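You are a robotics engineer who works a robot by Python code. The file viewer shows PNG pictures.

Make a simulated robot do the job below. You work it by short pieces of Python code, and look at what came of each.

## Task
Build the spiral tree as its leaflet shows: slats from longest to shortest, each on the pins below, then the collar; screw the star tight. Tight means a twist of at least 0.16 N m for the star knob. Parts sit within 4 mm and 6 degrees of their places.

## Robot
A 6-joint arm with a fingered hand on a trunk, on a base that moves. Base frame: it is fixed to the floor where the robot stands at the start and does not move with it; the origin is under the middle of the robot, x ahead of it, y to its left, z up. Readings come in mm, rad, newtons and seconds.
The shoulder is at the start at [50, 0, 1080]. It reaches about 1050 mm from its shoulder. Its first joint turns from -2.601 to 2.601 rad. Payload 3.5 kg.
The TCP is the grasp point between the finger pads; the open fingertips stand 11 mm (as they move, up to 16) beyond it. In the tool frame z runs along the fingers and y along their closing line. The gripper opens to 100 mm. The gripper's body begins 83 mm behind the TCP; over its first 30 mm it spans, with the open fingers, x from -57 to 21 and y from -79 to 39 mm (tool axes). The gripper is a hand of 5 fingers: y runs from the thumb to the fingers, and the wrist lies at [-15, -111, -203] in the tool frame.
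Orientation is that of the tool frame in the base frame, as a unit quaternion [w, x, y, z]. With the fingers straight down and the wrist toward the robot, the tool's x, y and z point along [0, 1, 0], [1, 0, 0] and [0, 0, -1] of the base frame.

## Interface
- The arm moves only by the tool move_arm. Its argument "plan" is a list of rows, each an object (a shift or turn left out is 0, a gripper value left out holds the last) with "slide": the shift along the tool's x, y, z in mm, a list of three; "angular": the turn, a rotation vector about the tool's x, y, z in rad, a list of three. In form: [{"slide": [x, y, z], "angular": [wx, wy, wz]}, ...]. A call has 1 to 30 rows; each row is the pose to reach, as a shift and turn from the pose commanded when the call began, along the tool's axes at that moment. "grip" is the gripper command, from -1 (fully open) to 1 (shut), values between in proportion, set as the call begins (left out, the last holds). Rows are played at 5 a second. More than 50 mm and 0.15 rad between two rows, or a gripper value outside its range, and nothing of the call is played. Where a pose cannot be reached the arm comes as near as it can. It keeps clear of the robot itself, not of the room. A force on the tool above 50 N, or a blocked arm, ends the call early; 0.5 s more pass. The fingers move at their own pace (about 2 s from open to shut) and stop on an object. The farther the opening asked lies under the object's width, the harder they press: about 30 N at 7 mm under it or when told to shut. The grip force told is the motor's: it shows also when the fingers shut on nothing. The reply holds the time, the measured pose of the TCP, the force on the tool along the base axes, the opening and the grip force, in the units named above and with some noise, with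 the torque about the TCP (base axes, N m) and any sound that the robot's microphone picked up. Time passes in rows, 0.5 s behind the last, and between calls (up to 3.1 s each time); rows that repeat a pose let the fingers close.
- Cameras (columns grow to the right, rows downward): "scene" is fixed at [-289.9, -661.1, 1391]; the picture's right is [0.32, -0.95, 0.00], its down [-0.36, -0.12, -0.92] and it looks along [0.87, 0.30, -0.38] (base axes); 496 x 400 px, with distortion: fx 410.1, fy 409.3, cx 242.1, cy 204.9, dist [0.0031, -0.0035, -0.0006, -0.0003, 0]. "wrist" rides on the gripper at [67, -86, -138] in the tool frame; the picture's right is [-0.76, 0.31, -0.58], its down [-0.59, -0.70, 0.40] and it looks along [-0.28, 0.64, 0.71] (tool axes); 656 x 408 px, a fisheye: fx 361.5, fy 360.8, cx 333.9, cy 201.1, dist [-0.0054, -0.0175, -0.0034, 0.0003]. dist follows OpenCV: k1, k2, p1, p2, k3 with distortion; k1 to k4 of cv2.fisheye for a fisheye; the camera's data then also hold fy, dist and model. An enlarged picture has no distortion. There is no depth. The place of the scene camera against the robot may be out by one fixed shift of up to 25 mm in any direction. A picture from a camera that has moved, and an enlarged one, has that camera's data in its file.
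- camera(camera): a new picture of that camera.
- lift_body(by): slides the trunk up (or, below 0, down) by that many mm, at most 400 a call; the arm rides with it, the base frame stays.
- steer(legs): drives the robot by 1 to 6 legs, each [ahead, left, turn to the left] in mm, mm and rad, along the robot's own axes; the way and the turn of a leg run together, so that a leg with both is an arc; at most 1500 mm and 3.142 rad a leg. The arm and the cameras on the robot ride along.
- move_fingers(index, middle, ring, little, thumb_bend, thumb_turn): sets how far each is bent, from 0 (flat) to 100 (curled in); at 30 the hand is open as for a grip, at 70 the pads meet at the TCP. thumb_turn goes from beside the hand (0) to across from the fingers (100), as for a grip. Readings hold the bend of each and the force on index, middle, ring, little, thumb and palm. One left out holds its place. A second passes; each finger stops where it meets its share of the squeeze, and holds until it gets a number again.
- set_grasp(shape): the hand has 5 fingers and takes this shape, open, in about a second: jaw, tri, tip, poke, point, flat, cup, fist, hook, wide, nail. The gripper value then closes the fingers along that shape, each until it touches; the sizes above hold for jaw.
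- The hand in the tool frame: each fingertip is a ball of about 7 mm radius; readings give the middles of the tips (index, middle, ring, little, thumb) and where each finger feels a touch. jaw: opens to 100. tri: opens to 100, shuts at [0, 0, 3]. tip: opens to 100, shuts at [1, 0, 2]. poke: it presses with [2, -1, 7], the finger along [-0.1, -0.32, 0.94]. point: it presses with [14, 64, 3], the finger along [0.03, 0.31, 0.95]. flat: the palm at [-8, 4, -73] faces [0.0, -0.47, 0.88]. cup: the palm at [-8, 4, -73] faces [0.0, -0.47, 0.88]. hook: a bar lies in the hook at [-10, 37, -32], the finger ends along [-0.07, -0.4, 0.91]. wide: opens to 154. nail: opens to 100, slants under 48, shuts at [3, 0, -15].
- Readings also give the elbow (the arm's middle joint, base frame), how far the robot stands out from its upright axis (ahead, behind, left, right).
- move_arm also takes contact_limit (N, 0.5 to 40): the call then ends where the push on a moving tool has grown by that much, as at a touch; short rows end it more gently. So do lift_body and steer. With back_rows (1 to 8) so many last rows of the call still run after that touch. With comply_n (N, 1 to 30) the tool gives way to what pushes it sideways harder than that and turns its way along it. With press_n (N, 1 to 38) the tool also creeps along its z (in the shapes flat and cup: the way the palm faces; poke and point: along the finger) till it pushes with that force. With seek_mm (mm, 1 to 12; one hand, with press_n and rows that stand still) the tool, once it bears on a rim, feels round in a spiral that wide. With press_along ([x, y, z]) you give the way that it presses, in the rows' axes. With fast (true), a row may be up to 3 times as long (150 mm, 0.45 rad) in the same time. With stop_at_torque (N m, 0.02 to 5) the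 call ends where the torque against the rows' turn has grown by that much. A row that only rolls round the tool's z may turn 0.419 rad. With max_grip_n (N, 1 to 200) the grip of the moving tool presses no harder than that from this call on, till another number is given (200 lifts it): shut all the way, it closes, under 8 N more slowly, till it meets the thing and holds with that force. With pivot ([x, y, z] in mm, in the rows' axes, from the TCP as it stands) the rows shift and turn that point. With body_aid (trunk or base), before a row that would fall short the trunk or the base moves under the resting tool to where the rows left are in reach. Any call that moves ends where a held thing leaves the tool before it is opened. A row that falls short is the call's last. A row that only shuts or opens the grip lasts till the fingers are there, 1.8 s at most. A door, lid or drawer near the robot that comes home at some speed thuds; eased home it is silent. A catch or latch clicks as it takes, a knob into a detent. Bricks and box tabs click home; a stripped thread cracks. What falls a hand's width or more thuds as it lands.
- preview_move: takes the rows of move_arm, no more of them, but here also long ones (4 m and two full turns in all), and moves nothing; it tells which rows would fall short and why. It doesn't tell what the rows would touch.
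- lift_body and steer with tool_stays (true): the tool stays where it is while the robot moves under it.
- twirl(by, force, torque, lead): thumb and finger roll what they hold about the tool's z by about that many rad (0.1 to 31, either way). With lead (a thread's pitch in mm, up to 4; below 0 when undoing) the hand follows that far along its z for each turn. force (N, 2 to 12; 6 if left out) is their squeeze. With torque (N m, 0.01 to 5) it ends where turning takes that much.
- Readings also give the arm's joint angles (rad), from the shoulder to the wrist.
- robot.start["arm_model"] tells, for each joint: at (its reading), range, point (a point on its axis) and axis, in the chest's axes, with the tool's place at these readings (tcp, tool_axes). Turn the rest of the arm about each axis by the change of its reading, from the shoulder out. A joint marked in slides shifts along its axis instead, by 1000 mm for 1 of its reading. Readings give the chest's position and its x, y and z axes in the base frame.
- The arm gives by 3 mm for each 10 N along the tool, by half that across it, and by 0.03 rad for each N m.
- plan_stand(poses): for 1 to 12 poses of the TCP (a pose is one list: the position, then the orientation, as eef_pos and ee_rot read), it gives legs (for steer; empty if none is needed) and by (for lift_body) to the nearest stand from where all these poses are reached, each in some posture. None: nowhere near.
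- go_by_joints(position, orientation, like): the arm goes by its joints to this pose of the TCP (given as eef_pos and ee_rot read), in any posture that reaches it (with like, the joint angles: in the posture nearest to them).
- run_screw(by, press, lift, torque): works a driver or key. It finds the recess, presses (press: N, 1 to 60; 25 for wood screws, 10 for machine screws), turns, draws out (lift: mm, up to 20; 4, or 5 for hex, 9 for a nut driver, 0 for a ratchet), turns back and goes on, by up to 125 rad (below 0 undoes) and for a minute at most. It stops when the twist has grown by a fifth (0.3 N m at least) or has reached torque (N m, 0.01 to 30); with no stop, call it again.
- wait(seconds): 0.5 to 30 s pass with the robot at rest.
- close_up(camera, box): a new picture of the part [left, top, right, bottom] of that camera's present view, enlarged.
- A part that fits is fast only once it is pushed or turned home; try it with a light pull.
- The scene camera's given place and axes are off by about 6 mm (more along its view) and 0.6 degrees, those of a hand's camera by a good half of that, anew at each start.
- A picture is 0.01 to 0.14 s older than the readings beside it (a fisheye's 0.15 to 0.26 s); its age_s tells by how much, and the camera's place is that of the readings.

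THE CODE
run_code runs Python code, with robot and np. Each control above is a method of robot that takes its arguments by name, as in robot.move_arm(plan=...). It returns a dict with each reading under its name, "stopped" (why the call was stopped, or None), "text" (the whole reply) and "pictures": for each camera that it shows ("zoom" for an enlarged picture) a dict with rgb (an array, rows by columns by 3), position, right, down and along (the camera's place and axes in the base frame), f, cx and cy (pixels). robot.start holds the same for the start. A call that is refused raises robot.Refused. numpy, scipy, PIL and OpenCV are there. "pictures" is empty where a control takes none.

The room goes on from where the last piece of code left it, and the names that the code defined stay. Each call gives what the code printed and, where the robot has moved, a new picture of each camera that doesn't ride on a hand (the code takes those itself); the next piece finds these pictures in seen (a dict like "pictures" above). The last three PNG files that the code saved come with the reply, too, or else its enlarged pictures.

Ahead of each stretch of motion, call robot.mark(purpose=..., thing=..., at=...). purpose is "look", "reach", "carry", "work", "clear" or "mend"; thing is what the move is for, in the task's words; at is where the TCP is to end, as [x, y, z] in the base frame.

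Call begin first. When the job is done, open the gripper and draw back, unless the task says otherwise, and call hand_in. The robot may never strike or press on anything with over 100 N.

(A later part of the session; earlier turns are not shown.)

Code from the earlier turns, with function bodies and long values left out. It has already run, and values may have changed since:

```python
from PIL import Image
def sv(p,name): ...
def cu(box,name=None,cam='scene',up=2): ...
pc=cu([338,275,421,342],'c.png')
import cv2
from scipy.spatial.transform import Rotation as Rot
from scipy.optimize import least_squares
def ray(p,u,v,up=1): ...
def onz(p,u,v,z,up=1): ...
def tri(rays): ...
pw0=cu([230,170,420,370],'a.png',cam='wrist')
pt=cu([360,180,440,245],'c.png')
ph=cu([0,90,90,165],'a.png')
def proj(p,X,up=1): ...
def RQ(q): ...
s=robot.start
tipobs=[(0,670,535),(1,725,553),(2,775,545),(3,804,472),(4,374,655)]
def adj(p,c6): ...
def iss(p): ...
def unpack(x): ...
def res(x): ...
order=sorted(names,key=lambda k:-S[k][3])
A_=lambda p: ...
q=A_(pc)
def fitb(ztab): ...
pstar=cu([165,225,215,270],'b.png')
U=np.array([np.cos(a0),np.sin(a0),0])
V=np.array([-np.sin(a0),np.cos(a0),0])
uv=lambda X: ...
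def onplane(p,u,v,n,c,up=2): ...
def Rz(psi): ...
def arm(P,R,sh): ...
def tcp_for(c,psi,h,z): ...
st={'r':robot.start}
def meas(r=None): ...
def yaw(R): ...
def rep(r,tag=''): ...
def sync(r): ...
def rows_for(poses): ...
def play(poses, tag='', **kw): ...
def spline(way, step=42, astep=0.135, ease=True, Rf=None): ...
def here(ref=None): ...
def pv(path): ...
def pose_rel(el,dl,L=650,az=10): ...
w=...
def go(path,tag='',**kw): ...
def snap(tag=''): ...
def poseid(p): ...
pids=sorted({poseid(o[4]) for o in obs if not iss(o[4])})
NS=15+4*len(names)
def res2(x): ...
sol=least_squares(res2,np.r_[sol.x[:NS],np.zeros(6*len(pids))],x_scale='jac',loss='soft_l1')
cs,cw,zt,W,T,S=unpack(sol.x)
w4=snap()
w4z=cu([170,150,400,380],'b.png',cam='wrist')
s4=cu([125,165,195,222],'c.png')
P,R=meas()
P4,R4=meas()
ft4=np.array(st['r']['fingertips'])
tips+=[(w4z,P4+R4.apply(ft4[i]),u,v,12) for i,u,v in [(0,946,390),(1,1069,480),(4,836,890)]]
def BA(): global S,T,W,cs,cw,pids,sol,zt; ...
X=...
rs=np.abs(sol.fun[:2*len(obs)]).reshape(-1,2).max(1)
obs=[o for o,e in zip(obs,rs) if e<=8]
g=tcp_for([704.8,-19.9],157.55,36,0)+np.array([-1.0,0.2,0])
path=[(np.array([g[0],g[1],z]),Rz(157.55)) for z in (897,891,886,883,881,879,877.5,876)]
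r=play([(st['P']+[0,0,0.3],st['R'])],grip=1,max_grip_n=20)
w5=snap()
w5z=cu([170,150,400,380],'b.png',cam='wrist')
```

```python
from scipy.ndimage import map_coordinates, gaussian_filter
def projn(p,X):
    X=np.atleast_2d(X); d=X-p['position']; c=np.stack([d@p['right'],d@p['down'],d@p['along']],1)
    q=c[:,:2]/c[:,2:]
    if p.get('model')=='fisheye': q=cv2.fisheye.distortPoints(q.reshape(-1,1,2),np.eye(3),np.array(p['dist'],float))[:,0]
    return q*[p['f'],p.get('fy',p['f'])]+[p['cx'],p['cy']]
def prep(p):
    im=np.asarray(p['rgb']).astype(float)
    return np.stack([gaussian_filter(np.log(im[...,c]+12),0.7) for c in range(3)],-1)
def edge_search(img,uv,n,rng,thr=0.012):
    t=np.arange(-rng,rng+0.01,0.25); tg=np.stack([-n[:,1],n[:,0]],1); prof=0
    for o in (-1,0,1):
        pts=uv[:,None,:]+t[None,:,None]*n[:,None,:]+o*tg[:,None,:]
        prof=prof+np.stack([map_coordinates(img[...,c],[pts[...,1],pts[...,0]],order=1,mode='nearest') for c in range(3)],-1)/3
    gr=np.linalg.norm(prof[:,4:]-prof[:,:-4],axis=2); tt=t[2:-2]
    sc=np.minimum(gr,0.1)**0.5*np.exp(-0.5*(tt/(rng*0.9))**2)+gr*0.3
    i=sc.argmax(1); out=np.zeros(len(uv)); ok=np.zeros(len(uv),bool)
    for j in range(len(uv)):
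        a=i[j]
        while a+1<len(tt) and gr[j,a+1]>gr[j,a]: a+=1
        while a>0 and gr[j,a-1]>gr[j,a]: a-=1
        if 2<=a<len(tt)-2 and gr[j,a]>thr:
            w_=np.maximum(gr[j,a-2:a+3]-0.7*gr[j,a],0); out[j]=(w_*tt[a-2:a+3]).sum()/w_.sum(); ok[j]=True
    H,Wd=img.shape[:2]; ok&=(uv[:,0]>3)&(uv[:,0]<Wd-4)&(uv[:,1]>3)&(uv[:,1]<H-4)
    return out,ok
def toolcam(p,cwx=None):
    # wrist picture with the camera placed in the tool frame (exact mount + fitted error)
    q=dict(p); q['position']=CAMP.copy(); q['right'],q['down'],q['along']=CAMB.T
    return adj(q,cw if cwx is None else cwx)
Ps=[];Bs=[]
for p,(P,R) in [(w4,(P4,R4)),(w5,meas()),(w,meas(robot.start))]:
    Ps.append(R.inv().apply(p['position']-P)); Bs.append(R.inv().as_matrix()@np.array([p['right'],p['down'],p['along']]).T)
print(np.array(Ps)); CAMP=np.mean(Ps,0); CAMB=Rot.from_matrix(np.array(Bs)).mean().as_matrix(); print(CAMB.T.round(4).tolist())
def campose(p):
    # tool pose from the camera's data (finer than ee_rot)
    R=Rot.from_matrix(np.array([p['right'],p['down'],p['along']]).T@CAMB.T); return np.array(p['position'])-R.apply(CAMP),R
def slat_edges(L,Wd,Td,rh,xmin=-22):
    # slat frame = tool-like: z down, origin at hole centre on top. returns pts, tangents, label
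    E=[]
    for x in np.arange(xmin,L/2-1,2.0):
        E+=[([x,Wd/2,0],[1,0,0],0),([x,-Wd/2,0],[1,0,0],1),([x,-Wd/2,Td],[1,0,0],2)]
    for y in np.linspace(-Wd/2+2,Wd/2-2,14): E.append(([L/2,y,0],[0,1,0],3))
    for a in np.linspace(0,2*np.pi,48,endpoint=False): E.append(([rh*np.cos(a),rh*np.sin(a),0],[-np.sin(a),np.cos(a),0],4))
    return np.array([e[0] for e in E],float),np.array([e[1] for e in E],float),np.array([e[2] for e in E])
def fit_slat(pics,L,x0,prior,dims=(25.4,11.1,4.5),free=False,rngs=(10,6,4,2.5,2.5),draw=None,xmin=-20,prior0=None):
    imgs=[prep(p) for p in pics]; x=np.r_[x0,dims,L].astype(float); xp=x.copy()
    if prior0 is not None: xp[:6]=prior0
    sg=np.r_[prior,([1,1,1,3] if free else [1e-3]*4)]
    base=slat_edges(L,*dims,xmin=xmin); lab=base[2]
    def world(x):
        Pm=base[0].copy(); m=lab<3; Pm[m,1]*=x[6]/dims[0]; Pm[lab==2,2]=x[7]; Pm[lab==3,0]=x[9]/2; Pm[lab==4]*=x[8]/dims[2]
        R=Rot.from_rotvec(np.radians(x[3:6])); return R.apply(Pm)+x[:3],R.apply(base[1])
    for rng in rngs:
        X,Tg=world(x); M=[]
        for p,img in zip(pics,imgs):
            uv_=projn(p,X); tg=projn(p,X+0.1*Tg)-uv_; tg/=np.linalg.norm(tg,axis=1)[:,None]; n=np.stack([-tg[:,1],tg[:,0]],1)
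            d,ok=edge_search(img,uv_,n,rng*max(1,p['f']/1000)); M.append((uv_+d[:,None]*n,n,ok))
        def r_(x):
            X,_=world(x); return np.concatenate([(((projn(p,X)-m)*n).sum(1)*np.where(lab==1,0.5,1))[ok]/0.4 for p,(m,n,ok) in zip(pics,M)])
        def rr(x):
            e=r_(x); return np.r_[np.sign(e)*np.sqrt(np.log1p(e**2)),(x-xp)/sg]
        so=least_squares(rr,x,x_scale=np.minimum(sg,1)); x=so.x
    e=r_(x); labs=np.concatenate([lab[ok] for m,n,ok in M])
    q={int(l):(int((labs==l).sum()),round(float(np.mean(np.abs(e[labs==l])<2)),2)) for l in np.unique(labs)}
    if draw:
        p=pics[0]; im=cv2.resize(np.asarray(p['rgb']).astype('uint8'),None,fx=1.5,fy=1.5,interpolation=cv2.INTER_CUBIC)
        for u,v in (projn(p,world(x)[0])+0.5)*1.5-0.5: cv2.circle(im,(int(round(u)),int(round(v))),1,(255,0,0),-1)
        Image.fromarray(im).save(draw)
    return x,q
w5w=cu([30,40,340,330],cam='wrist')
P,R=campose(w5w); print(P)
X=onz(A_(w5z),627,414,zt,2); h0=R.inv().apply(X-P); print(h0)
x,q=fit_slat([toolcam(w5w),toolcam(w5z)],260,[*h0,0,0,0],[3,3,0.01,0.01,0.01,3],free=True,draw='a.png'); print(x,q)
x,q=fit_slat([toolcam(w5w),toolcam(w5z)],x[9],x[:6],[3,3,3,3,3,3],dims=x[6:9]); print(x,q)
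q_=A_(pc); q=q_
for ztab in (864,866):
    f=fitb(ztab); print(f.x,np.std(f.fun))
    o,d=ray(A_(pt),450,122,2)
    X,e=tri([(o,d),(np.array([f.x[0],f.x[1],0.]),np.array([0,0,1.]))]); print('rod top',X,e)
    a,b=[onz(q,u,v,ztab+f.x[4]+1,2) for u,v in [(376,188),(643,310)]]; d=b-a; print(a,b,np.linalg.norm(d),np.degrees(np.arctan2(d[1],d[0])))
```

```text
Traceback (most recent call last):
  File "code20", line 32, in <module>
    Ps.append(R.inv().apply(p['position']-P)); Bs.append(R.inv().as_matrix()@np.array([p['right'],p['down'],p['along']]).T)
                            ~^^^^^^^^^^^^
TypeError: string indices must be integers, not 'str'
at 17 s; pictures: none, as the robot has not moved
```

```python
Ps=[];Bs=[]
for p,(P,R) in [(w4,(P4,R4)),(w5,meas()),(pw0,meas(robot.start))]:
    Ps.append(R.inv().apply(p['position']-P)); Bs.append(R.inv().as_matrix()@np.array([p['right'],p['down'],p['along']]).T)
print(np.array(Ps)); CAMP=np.mean(Ps,0); CAMB=Rot.from_matrix(np.array(Bs)).mean().as_matrix(); print(CAMB.T.round(4).tolist())
def campose(p):
    R=Rot.from_matrix(np.array([p['right'],p['down'],p['along']]).T@CAMB.T); return np.array(p['position'])-R.apply(CAMP),R
def slat_edges(L,Wd,Td,rh,xmin=-22):
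    E=[]
    for x in np.arange(xmin,L/2-1,2.0):
        E+=[([x,Wd/2,0],[1,0,0],0),([x,-Wd/2,0],[1,0,0],1),([x,-Wd/2,Td],[1,0,0],2)]
    for y in np.linspace(-Wd/2+2,Wd/2-2,14): E.append(([L/2,y,0],[0,1,0],3))
    for a in np.linspace(0,2*np.pi,48,endpoint=False): E.append(([rh*np.cos(a),rh*np.sin(a),0],[-np.sin(a),np.cos(a),0],4))
    return np.array([e[0] for e in E],float),np.array([e[1] for e in E],float),np.array([e[2] for e in E])
def fit_slat(pics,L,x0,prior,dims=(25.4,11.1,4.5),free=False,rngs=(10,6,4,2.5,2.5),draw=None,xmin=-18,prior0=None):
    imgs=[prep(p) for p in pics]; x=np.r_[x0,dims,L].astype(float); xp=x.copy()
    if prior0 is not None: xp[:6]=prior0
    sg=np.r_[prior,([1,1,1,3] if free else [1e-3]*4)]
    base=slat_edges(L,*dims,xmin=xmin); lab=base[2]
    def world(x):
        Pm=base[0].copy(); m=lab<3; Pm[m,1]*=x[6]/dims[0]; Pm[lab==2,2]=x[7]; Pm[lab==3,0]=x[9]/2; Pm[lab==4]*=x[8]/dims[2]
        R=Rot.from_rotvec(np.radians(x[3:6])); return R.apply(Pm)+x[:3],R.apply(base[1])
    for rng in rngs:
        X,Tg=world(x); M=[]
        for p,img in zip(pics,imgs):
            uv_=projn(p,X); tg=projn(p,X+0.1*Tg)-uv_; tg/=np.linalg.norm(tg,axis=1)[:,None]; n=np.stack([-tg[:,1],tg[:,0]],1)
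            d,ok=edge_search(img,uv_,n,rng*max(1,p['f']/1000)); M.append((uv_+d[:,None]*n,n,ok))
        def r_(x):
            X,_=world(x); return np.concatenate([(((projn(p,X)-m)*n).sum(1)*np.where(lab==1,0.5,1))[ok]/0.4 for p,(m,n,ok) in zip(pics,M)])
        def rr(x):
            e=r_(x); return np.r_[np.sign(e)*np.sqrt(np.log1p(e**2)),(x-xp)/sg]
        so=least_squares(rr,x,x_scale=np.minimum(sg,1)); x=so.x
    e=r_(x); labs=np.concatenate([lab[ok] for m,n,ok in M])
    q={int(l):(int((labs==l).sum()),round(float(np.mean(np.abs(e[labs==l])<2)),2)) for l in np.unique(labs)}
    if draw:
        p=pics[0]; im=cv2.resize(np.asarray(p['rgb']).astype('uint8'),None,fx=1.5,fy=1.5,interpolation=cv2.INTER_CUBIC)
        for u,v in (projn(p,world(x)[0])+0.5)*1.5-0.5: cv2.circle(im,(int(round(u)),int(round(v))),1,(255,0,0),-1)
        Image.fromarray(im).save(draw)
    return x,q
w5w=cu([30,40,340,330],cam='wrist')
P,R=campose(w5w); print(P)
X=onz(A_(w5z),627,414,zt,2); h0=R.inv().apply(X-P); print(h0)
x,q=fit_slat([toolcam(w5w),toolcam(w5z)],260,[*h0,0,0,0],[3,3,0.01,0.01,0.01,3],free=True,draw='a.png'); print(x,q)
x,q=fit_slat([toolcam(w5w),toolcam(w5z)],x[9],x[:6],[3,3,3,3,3,3],dims=x[6:9]); print(x,q)
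q=A_(pc)
for ztab in (864,866):
    f=fitb(ztab); print(f.x,np.std(f.fun))
    o,d=ray(A_(pt),450,122,2)
    X,e=tri([(o,d),(np.array([f.x[0],f.x[1],0.]),np.array([0,0,1.]))]); print('rod top',X,e)
    a,b=[onz(q,u,v,ztab+f.x[4]+1,2) for u,v in [(376,188),(643,310)]]; d=b-a; print(a,b,np.linalg.norm(d),np.degrees(np.arctan2(d[1],d[0])))
```

```text
[[  66.06  -87.28 -137.48]
 [  65.65  -85.91 -138.68]
 [  66.76  -86.99 -138.49]]
[[-0.7567, 0.3072, -0.5771], [-0.5889, -0.7036, 0.3977], [-0.2839, 0.6408, 0.7133]]
[738.69 -32.68 881.38]
[36.96 -0.67 -0.09]
[ 37.04  -0.72  -0.09   0.    -0.    -0.36  25.31  11.79   4.58 257.57] {0: (106, 1.0), 1: (109, 1.0), 2: (108, 0.99), 3: (14, 1.0), 4: (96, 1.0)}
[ 37.09  -0.84  -0.32   0.07  -0.14  -0.28  25.31  11.79   4.58 257.57] {0: (105, 1.0), 1: (108, 1.0), 2: (107, 0.98), 3: (14, 1.0), 4: (96, 1.0)}
[ 450.7  -686.28    9.99   64.54   48.63   33.42] 0.8626987161825889
rod top [ 450.71 -685.98 1141.  ] [np.float64(0.29727881255631594), np.float64(0.29727881255612126)]
[ 462.16 -664.19  913.63] [ 439.74 -708.42  913.63] 49.59193912286011 -116.87875407542349
[ 447.92 -686.14    9.96   64.3    48.45   33.29] 0.8594704076449717
rod top [ 447.93 -685.84 1141.97] [np.float64(0.2961663809705868), np.float64(0.29616638097047837)]
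[ 459.33 -664.13  915.45] [ 436.99 -708.2   915.45] 49.40597810344237 -116.87875407542359
at 17 s; pictures: a.png
```

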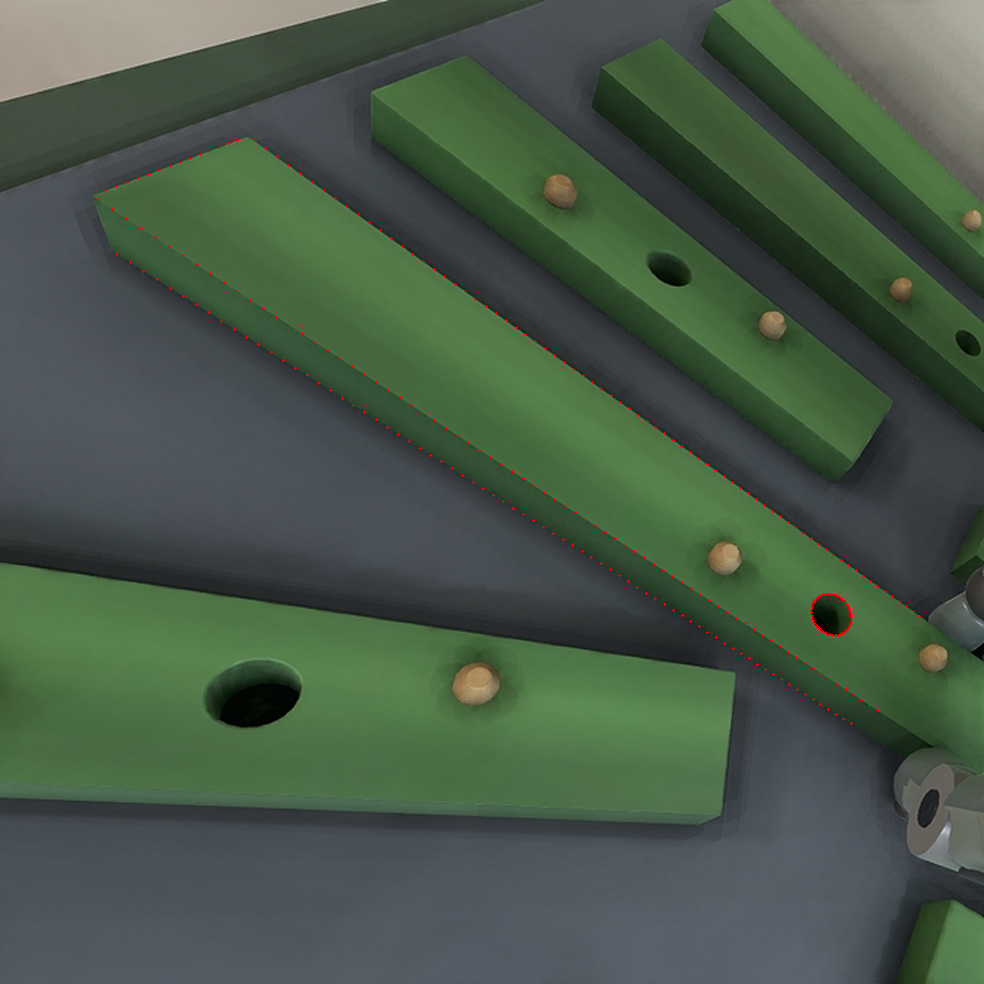

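```python
for p in (w5,w5z,w5w): print(p['position'],p['age_s'])
CAMP=np.array([66.8,-86.4,-138.3])
ROD=np.array([450.,-686.,1141.])
SH=np.array([104.0,-58.0,1207.4])+50*np.array([0.917,-0.399,0])
WOFF=np.array([-15,-111,-203.])
def tocyl(P,psi):
    Wc=np.array(P)+Rz(psi).apply(WOFF)-SH; az=np.degrees(np.arctan2(Wc[1],Wc[0])); return np.array([np.hypot(*Wc[:2]),az,psi])
def fromcyl(c,z):
    Wc=SH+c[0]*np.array([np.cos(np.radians(c[1])),np.sin(np.radians(c[1])),0]); P=Wc-Rz(c[2]).apply(WOFF); return [P[0],P[1],z,c[2]]
def sm(s): s=np.clip(s,0,1); return s*s*(3-2*s)
def resample(q,step=46,astep=0.14,first=0.45,last=0.4):
    q=np.array(q,float)
    ds=np.maximum(np.linalg.norm(np.diff(q[:,:3],axis=0),axis=1)/step,np.abs(np.radians(np.diff(q[:,3])))/astep)
    s=np.r_[0,np.cumsum(ds)]+np.arange(len(q))*1e-9; Lr=s[-1]
    n=max(3,int(np.ceil(Lr+2-first-last))); wt=np.ones(n); wt[0]=first; wt[-1]=last
    ss=np.cumsum(wt)/wt.sum()*Lr
    out=np.array([np.interp(ss,s,q[:,j]) for j in range(4)]).T
    return [(o[:3],Rz(o[3])) for o in out]
def swing(a,b,z_end=0.8,y_end=0.85,lift=22,bulge=0):
    # from the mat (a) up to the rod (b); a,b=(x,y,z,psi)
    ca,cb=tocyl(a[:3],a[3]),tocyl(b[:3],b[3]); q=[]
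    for s in np.linspace(0,1,400):
        hz=np.clip((s-0.035)/0.965,0,1); hz=np.where(hz<0.16,hz**2/0.32,hz-0.08)/0.92
        c=ca+(cb-ca)*hz; c[0]+=bulge*np.sin(np.pi*hz)
        hy=np.clip(hz/y_end,0,1); hy=hy+(1-hy)*hy*0.35
        dl=(ca[2]-ca[1])+((cb[2]-cb[1])-(ca[2]-ca[1]))*hy; c[2]=c[1]+dl
        zz=1-(1-min(1,s/z_end))**1.7
        q.append(fromcyl(c,a[2]+(b[2]-a[2])*zz))
    return np.array(q)
# spheres of the hand in the tool frame (x,y,z,r)
HAND=np.array([[8,24,3,8],[-8,24,3,8],[0,-25,3,10],[8,34,-25,11],[-8,34,-25,11],[0,-35,-20,13],[6,32,-60,13],[-12,30,-60,13],[-30,22,-50,13],[-45,15,-55,13],[-28,-15,-44,13],[0,-42,-50,15],[0,-38,-78,20],
 [0,20,-88,22],[-35,18,-88,23],[-5,-15,-105,27],[-30,-15,-105,27],[-15,-55,-130,40],[-15,-80,-160,48],[-15,-111,-203,58],[67,-86,-138,24],[35,-85,-150,14]],float)
def boxd(X,lo,hi): return np.linalg.norm(np.maximum(0,np.maximum(np.array(lo)-X,X-np.array(hi))),axis=1)
STAR=onz(A_(pstar),400,600,869,2); print('star',STAR)
def clear(path,L=None,h=36,n_on=0,star=True,skip=()):
    best={}
    for P,R in path:
        sp=HAND
        if L: sp=np.vstack([HAND,[[h+x,y,6,8] for x in np.linspace(-L/2+5,L/2-5,int(L/12)) for y in (-6,6)]])
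        X=P+R.apply(sp[:,:3]); r_=sp[:,3]; Wc=P+R.apply(WOFF); dd=(Wc-SH)/np.linalg.norm(Wc-SH)
        X=np.vstack([X,[Wc-dd*t for t in (60,120,180,240)]]); r_=np.r_[r_,[55,60,70,75]]
        Xu=np.stack([X@U,X@V,X[:,2]],1)
        rad=np.linalg.norm(X[:,:2]-ROD[:2],axis=1)
        d={'rod':np.hypot(rad,np.maximum(0,X[:,2]-ROD[2]))-4,'shelf':boxd(Xu,[495,230,1288],[2000,600,2000]),'wall':465-Xu[:,1],'driver':boxd(Xu,[940,40,0],[1060,245,1100]),
           'leaf':np.minimum(boxd(Xu,[870,-600,0],[1100,-135,960]),boxd(Xu,[920,-600,0],[1100,-135,1140])),'tray':boxd(Xu,[590,-255,0],[845,-85,910])}
        if star: d['star']=np.hypot(np.maximum(0,np.linalg.norm(X[:,:2]-STAR[:2],axis=1)-24),np.maximum(0,X[:,2]-930))
        if n_on:
            dt=[]
            for i in range(n_on):
                th=np.radians(73.1+20*i); e=np.array([np.cos(th),np.sin(th)]); D_=X[:,:2]-ROD[:2]; Li=260-11.875*i
                dt.append(boxd(np.stack([D_@e,D_@[-e[1],e[0]],X[:,2]],1),[-Li/2,-13,913+12*i],[Li/2,13,925+12*i]))
            d['tree']=np.min(dt,0)
        for k,v in d.items():
            if k not in skip: best[k]=min(best.get(k,999),round(float((v-r_).min())))
    return best
hov=[*tcp_for(ROD,73.1,36.7,1188),73.1]
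path=resample(swing(here(),hov))
for P,R in path: print(P,round(yaw(R)),np.round(arm(P,R,SH)))
print(clear(path,260),pv(path)['text'])
```

```text
[ 644.3  -87.6 1019.5] 0.21
[ 644.3  -87.6 1019.5] 0.21
[ 644.3  -87.6 1019.5] 0.21
star [ 526.18 -211.08  869.  ]
[737.6  -33.   901.43] 158 [572.  72. -10.]
[740.38 -43.87 943.44] 156 [567.  75.  -6.]
[746.53 -72.15 976.39] 152 [568.  77.  -3.]
[ 752.19 -107.85 1001.52] 148 [572.  79.  -0.]
[ 755.68 -145.41 1024.29] 143 [576.  80.   2.]
[ 756.73 -183.75 1045.98] 139 [582.  81.   4.]
[ 755.23 -222.7  1066.52] 134 [588.  82.   6.]
[ 751.1  -262.08 1085.85] 130 [595.  83.   8.]
[ 744.27 -301.7  1103.89] 125 [602.  83.  10.]
[ 734.68 -341.34 1120.56] 121 [609.  84.  11.]
[ 722.29 -380.8  1135.76] 116 [617.  85.  12.]
[ 707.11 -419.85 1149.39] 112 [624.  85.  13.]
[ 689.12 -458.26 1161.32] 107 [632.  85.  14.]
[ 668.37 -495.8  1171.41] 103 [639.  86.  15.]
[ 644.91 -532.21 1179.46] 98 [645.  86.  16.]
[ 618.85 -567.27 1185.17] 94 [651.  86.  16.]
[ 590.32 -600.72 1187.96] 90 [656.  85.  16.]
[ 559.56 -632.27 1188.  ] 85 [661.  85.  16.]
[ 526.48 -661.36 1188.  ] 82 [665.  85.  16.]
[ 491.28 -687.87 1188.  ] 78 [670.  85.  16.]
[ 454.47 -712.08 1188.  ] 75 [674.  84.  16.]
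[ 439.33 -721.12 1188.  ] 73 [676.  84.  16.]
{'rod': 29, 'shelf': 109, 'wall': 172, 'driver': 65, 'leaf': 29, 'tray': 181, 'star': 147} every row is in reach
fingertips at the last pose, as now bent (base frame): [[459.0, -721.0, 1181.0], [454.0, -736.0, 1182.0], [415.0, -740.0, 1228.0], [413.0, -750.0, 1236.0], [422.0, -718.0, 1183.0]]
at 17 s; pictures: scene
```

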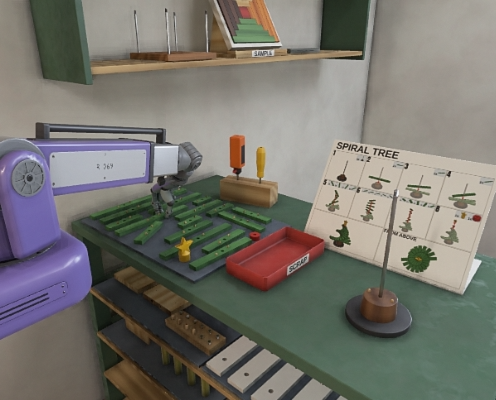

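```python
path=resample(swing(here(),hov,bulge=-30)); print(clear(path,260))
robot.mark(purpose='carry',thing='longest slat',at=[hov[0],hov[1],925.])
r=go(path)
w6=snap(); sv(w6,'a.png'); print(campose(w6)[0])
w6z=cu([170,150,400,380],'b.png',cam='wrist'); w6w=cu([30,40,340,330],cam='wrist')
s6=cu([360,150,440,215],'c.png')
x,q=fit_slat([toolcam(w6w),toolcam(w6z)],257.6,[37.04,-0.72,-0.09,0,0,-0.36],[3,3,3,3,3,3],dims=(25.31,11.79,4.58)); print(x,q)
```

```text
{'rod': 29, 'shelf': 110, 'wall': 172, 'driver': 84, 'leaf': 60, 'tray': 181, 'star': 147}
 t 23.2 P [ 440.1 -721.1 1185.1] dP [ 0.77  0.02 -2.9 ] dR [ 0.14 -0.18 -0.09] yaw 73.0 F [0.4, 0.7, 0.4] T [-0.02, -0.02, -0.01] w 20.9 gf 19.7 
[ 441.25 -721.54 1185.  ]
[ 37.17   1.43   1.77   1.06  -2.9    0.43  25.31  11.79   4.58 257.6 ] {0: (106, 0.95), 1: (109, 1.0), 2: (108, 1.0), 3: (14, 1.0), 4: (91, 0.88)}
at 23 s; pictures: scene, a.png, b.png, c.png
```

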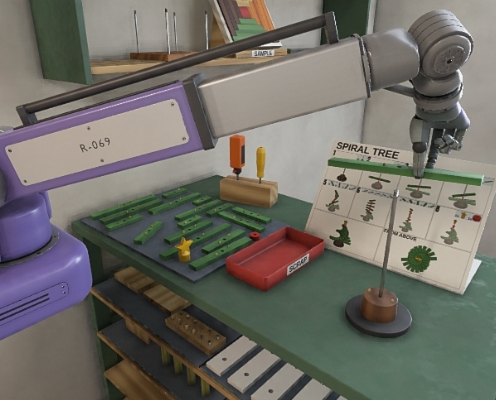

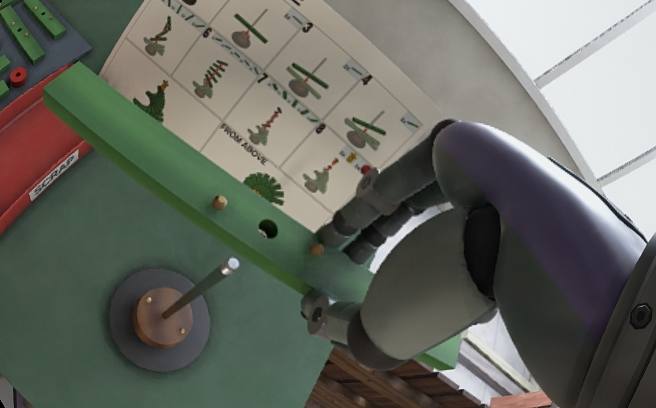

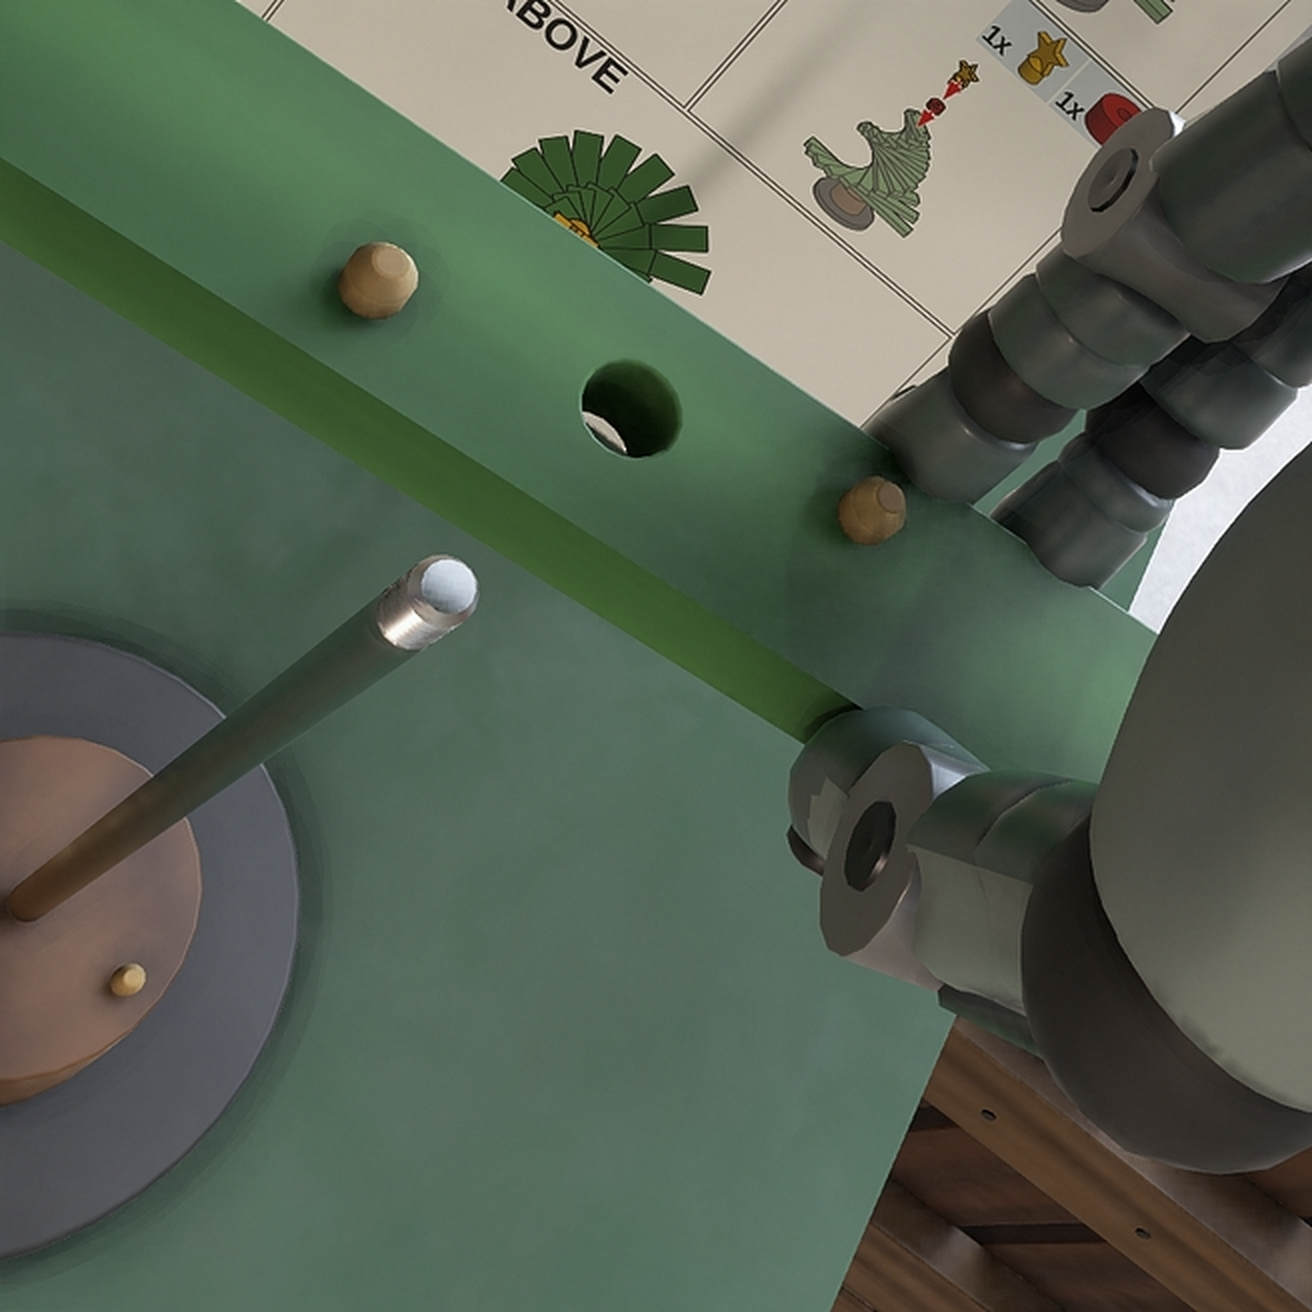

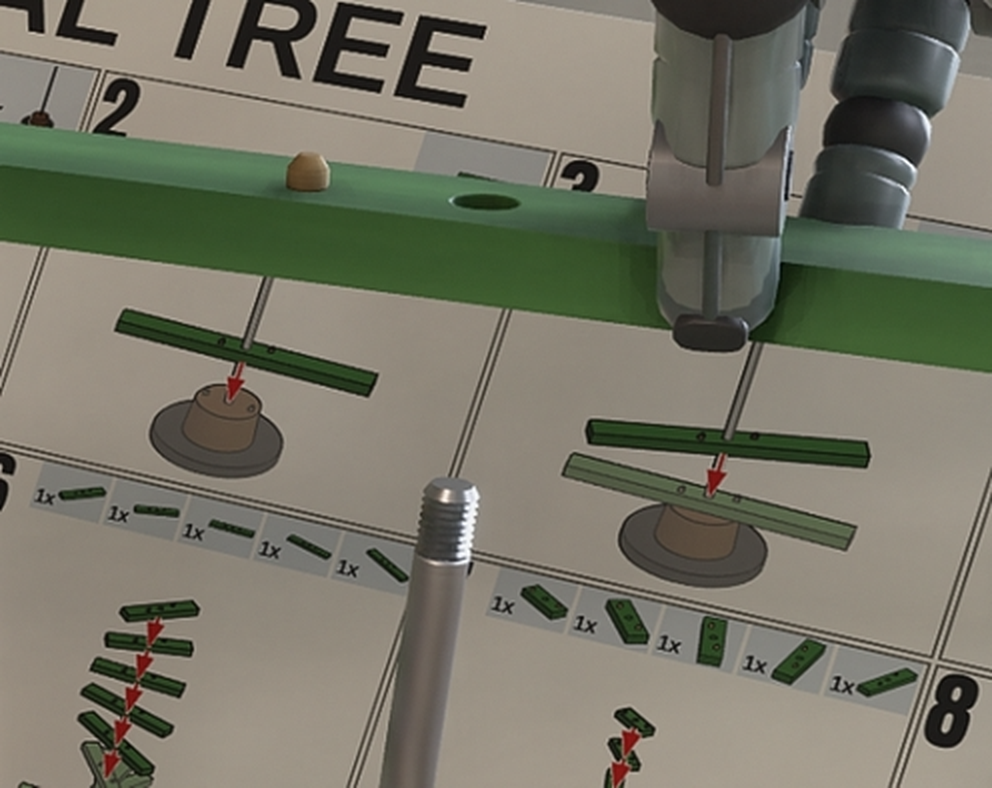

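```python
print(st['r']['text'])
w6b=cu([105,250,255,380],'a.png',cam='wrist'); print(w6b['position'],w6z['position'],w6['position'])
w6r=cu([205,205,290,290],'b.png',cam='wrist')
for nm,a,b in [('rodtop',(s6,451,484),(w6z,448,586)),('hole',(s6,485,201),(w6z,631,408)),('pintop',(s6,309,154),(w6z,393,263))]:
    print(nm,*tri([ray(A_(p),u,v,2) for p,u,v in (a,b)]))
P,R=campose(w6z); print(P+R.apply(x[:3]))
s6w=cu([320,140,490,200],'c.png')
```

```text
clock: 23.2
eef_pos: [440.1, -721.1, 1185.1]
ee_rot: [0.0, 0.804, 0.595, 0.002]
ft_force: [0.4, 0.7, 0.4]
ft_torque: [-0.02, -0.02, -0.01]
width: 20.9
grip_force: 19.7
shape: tri
bend: [62.0, 62.0, 100.0, 100.0, 61.0, 100.0]
finger forces: [8.6, 8.9, 0.1, 0.1, 17.7, 0.1]
fingertips: [[8.4, 18.2, 3.7], [-8.8, 16.3, 3.0], [-23.0, -18.7, -55.3], [-32.6, -16.9, -63.4], [0.2, -17.8, 2.0]]
touch: [[8.3, 13.2, 3.8], [-9.1, 12.6, 3.0], -, -, [0.5, -12.8, 2.5]]
joint angles: [0.881, 1.843, 0.0, 0.194, 0.536, -1.47, -0.946]
elbow: [300.2, -610.3, 1361.0]
joints allow a turn about the tool's z of: [2.618, -0.175]
trunk travel left (down, up): [-703.0, 7.0]
robot x, y, heading: [102.1, -57.7, -0.407]
stands out: [629.0, 341.0, 315.0, 557.0]
chest position: [103.7, -59.5, 1208.2]
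chest axes: [[0.917, -0.3989, -0.0005], [0.3989, 0.917, 0.0005], [0.0002, -0.0007, 1.0]]
[ 377.8 -632.8 1323.4] [ 377.8 -632.8 1323.4] [ 377.8 -632.8 1323.4]
rodtop [ 448.59 -685.98 1142.07] [np.float64(0.2825145220541576), np.float64(0.2825145220543838)]
hole [ 452.93 -685.37 1184.49] [np.float64(0.6842933317965824), np.float64(0.6842933317968143)]
pintop [ 456.33 -660.79 1188.22] [np.float64(0.9820636759227178), np.float64(0.9820636759228568)]
[ 453.55 -686.42 1183.4 ]
at 23 s; pictures: a.png, b.png, c.png
```

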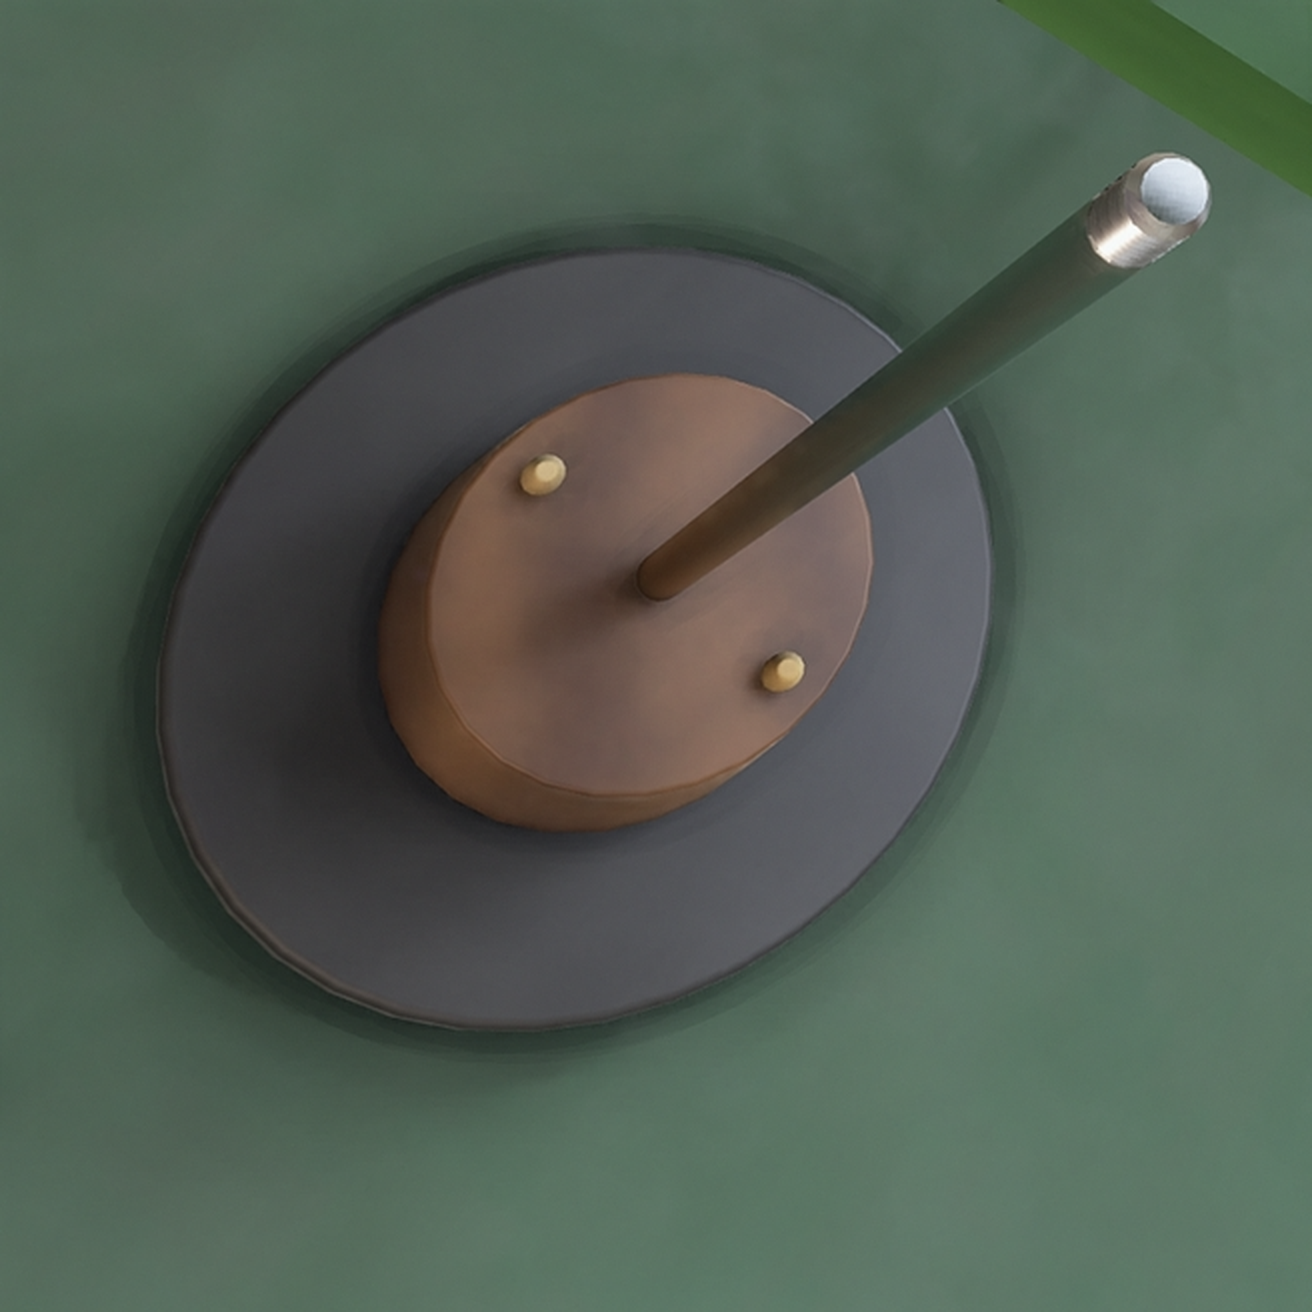

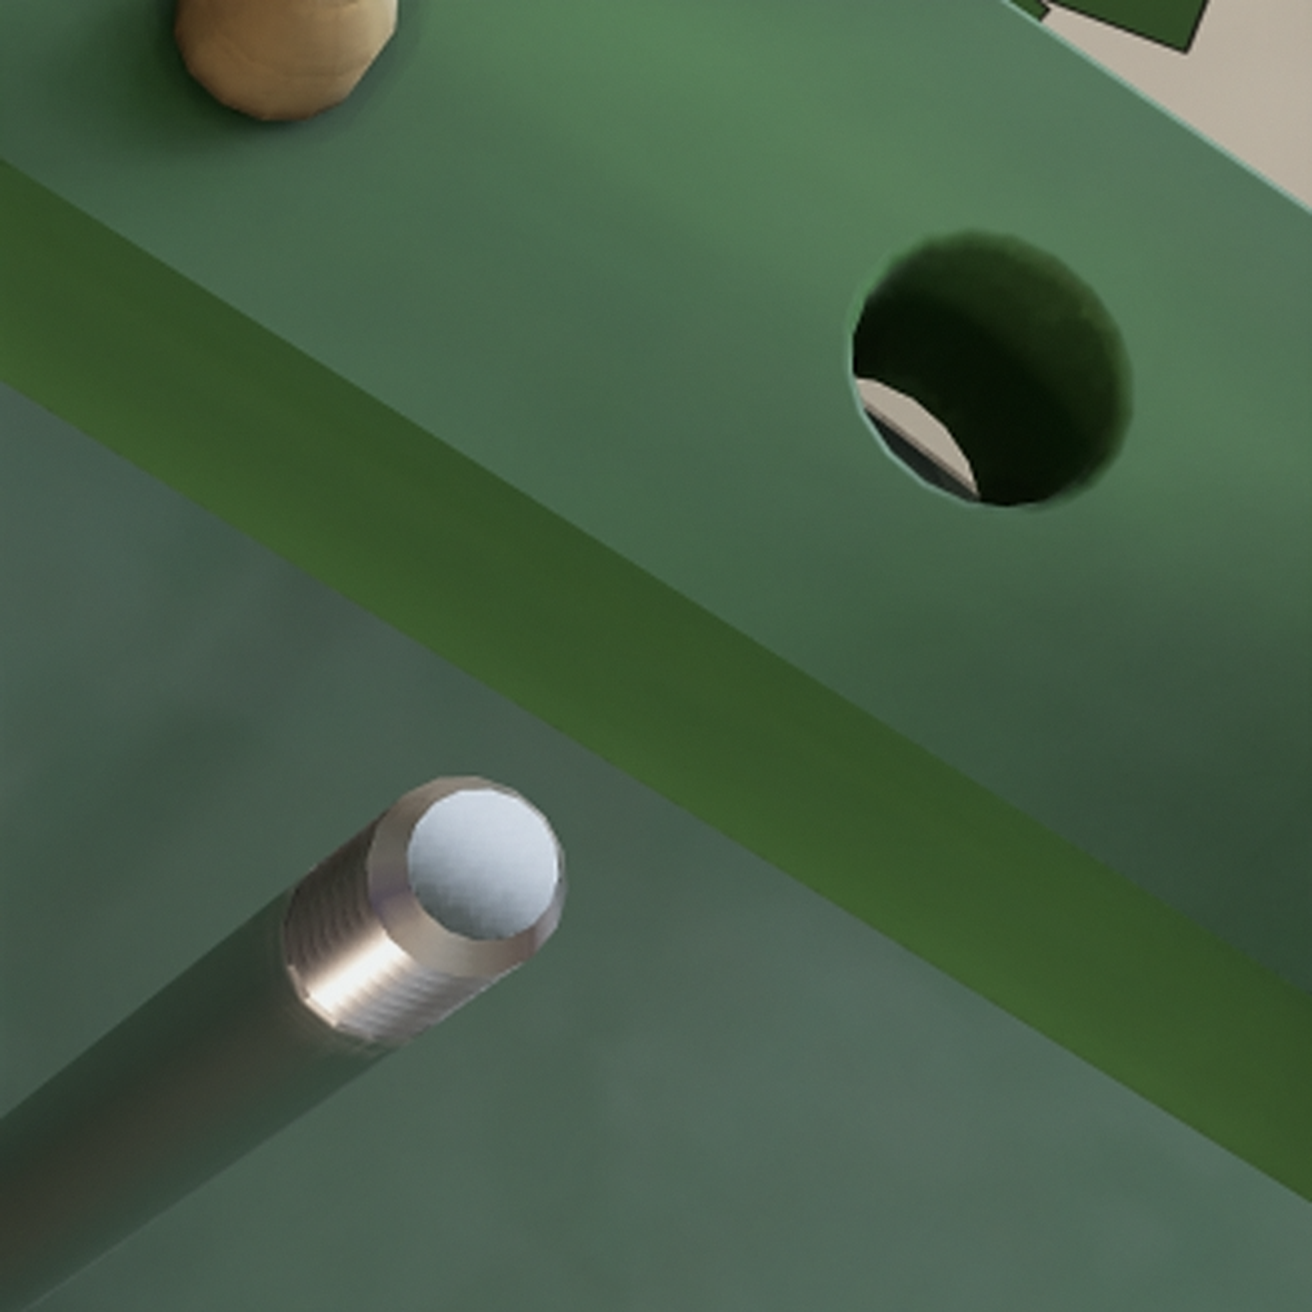

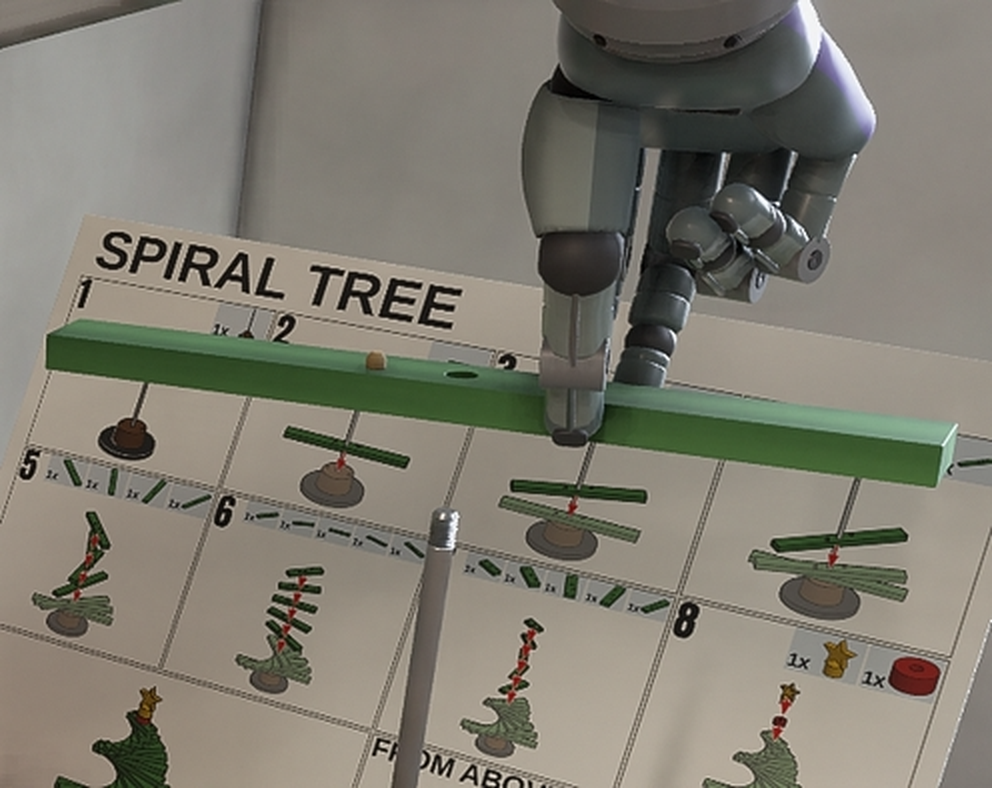

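```python
pp=[]
for a,b in [((pc,377,166),(w6b,546,468)),((pc,644,288),(w6b,788,665))]:
    X,e=tri([ray(A_(p),u,v,2) for p,u,v in (a,b)]); print(X,e); pp.append(X)
d=pp[0]-pp[1]; print((pp[0]+pp[1])/2,np.linalg.norm(d),np.degrees(np.arctan2(d[1],d[0])))
a,b=[onz(A_(w6b),u,v,pp[0][2],2) for u,v in [(546,468),(788,665)]]; d=a-b; print((a+b)/2,np.linalg.norm(d),np.degrees(np.arctan2(d[1],d[0])))
X,e=tri([ray(A_(s6),451,484,2),ray(A_(w6r),484,864,2)]); print('top',X,e)
X2,e=tri([ray(A_(s6),485,201,2),ray(A_(w6r),990,368,2)]); print('hole',X2,e)
# scene-only view of the slat ends
P,R=campose(w6z); Rs=R*Rot.from_rotvec(np.radians(x[3:6])); Hc=P+R.apply(x[:3])
for sx,sy,sz,u,v in [(1,-1,0,47,331),(1,-1,1,47,364),(-1,-1,0,943,448),(-1,-1,1,937,487),(-1,1,0,957,424)]:
    print(proj(A_(s6w),Hc+Rs.apply([sx*130,sy*12.7,sz*11.8]),2)-[u,v])
print(proj(A_(s6w),Hc,2)-[461,374])
for k in (1,1.01,1.02):
    x_,q=fit_slat([toolcam(w6w),toolcam(w6z),toolcam(w6r)],257.6*k,x[:6],[3,3,3,3,3,3],dims=np.array((25.31,11.79,4.58))*k,draw='a.png'); print(x_,q,P+R.apply(x_[:3]))
```

```text
[ 460.82 -664.22  918.99] [np.float64(0.38993160109805713), np.float64(0.38993160109831604)]
[ 438.3  -708.34  918.99] [np.float64(0.44590656011530305), np.float64(0.4459065601152259)]
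[ 449.56 -686.28  918.99] 49.537025161705 62.95603120627006
[ 449.59 -686.7   918.99] 49.58705207422192 63.0030965145308
top [ 448.53 -686.05 1142.12] [np.float64(0.3537157070865369), np.float64(0.35371570708662825)]
hole [ 452.89 -685.37 1184.51] [np.float64(0.6943655642873372), np.float64(0.6943655642875856)]
[4.56 3.  ]
[3.01 4.87]
[7.25 3.11]
[5.66 6.23]
[7.57 4.24]
[6.55 2.94]
[ 37.14   1.4    1.77   1.12  -2.88   0.45  25.31  11.79   4.58 257.6 ] {0: (111, 0.89), 1: (133, 1.0), 2: (130, 1.0), 3: (14, 1.0), 4: (138, 0.73)} [ 453.51 -686.44 1183.41]
[ 36.84   2.24   3.12   1.12  -2.88   0.45  25.56  11.91   4.63 260.18] {0: (112, 0.9), 1: (134, 1.0), 2: (131, 1.0), 3: (14, 1.0), 4: (138, 0.73)} [ 454.23 -686.96 1182.06]
[ 36.54   3.09   4.48   1.12  -2.88   0.45  25.82  12.03   4.67 262.75] {0: (114, 0.89), 1: (135, 1.0), 2: (132, 1.0), 3: (14, 1.0), 4: (138, 0.73)} [ 454.95 -687.5  1180.69]
at 23 s; pictures: a.png
```

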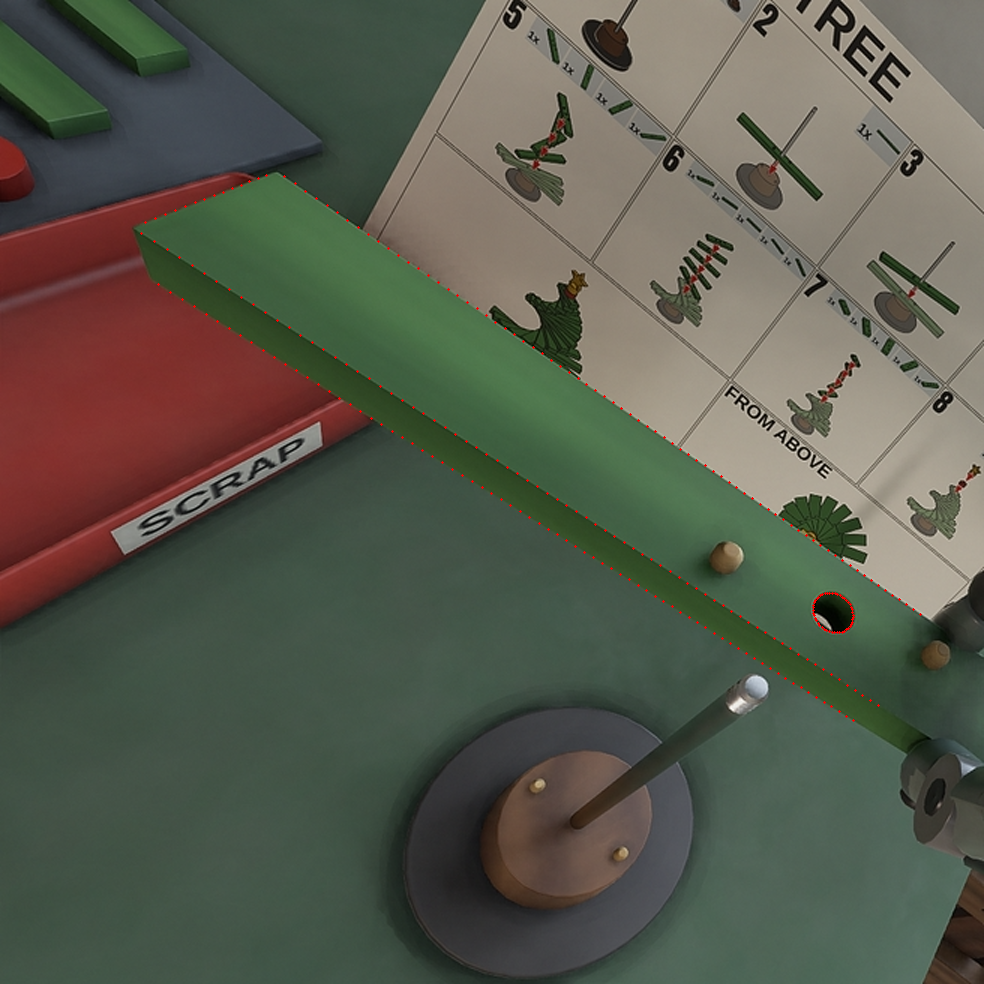

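```python
def miss(r1,r2):
    n=np.cross(r1[1],r2[1]); n/=np.linalg.norm(n); return (r1[0]-r2[0])@n,n
for nm,a,b in [('pin',(pc,377,166),(w6b,546,468)),('pin',(pc,644,288),(w6b,788,665)),('top',(s6,451,484),(w6r,484,864)),('hole',(s6,485,201),(w6r,990,368)),('spin',(s6,309,154),(w6z,393,263))]:
    print(nm,miss(ray(A_(a[0]),*a[1:],2),ray(A_(b[0]),*b[1:],2)))
s7=cu([378,158,418,200],'a.png')
w7=cu([205,205,290,290],'b.png',cam='wrist'); print(w7['position'],s7['f'],s7['cx'],s7['cy'],s7['rgb'].shape)
```

```text
pin (np.float64(0.7798632021963764), array([-0.03,  1.  , -0.08]))
pin (np.float64(0.8918131202305443), array([-0.05,  0.98, -0.19]))
top (np.float64(0.7074314141731644), array([-0.06,  0.95, -0.31]))
hole (np.float64(1.3887311285749244), array([-0.07,  0.92, -0.4 ]))
spin (np.float64(1.9641273518455855), array([-0.05,  0.97, -0.24]))
[ 377.8 -632.8 1323.4] 3841.5 -1212.4 439.9 (394, 496, 3)
at 23 s; pictures: a.png, b.png
```

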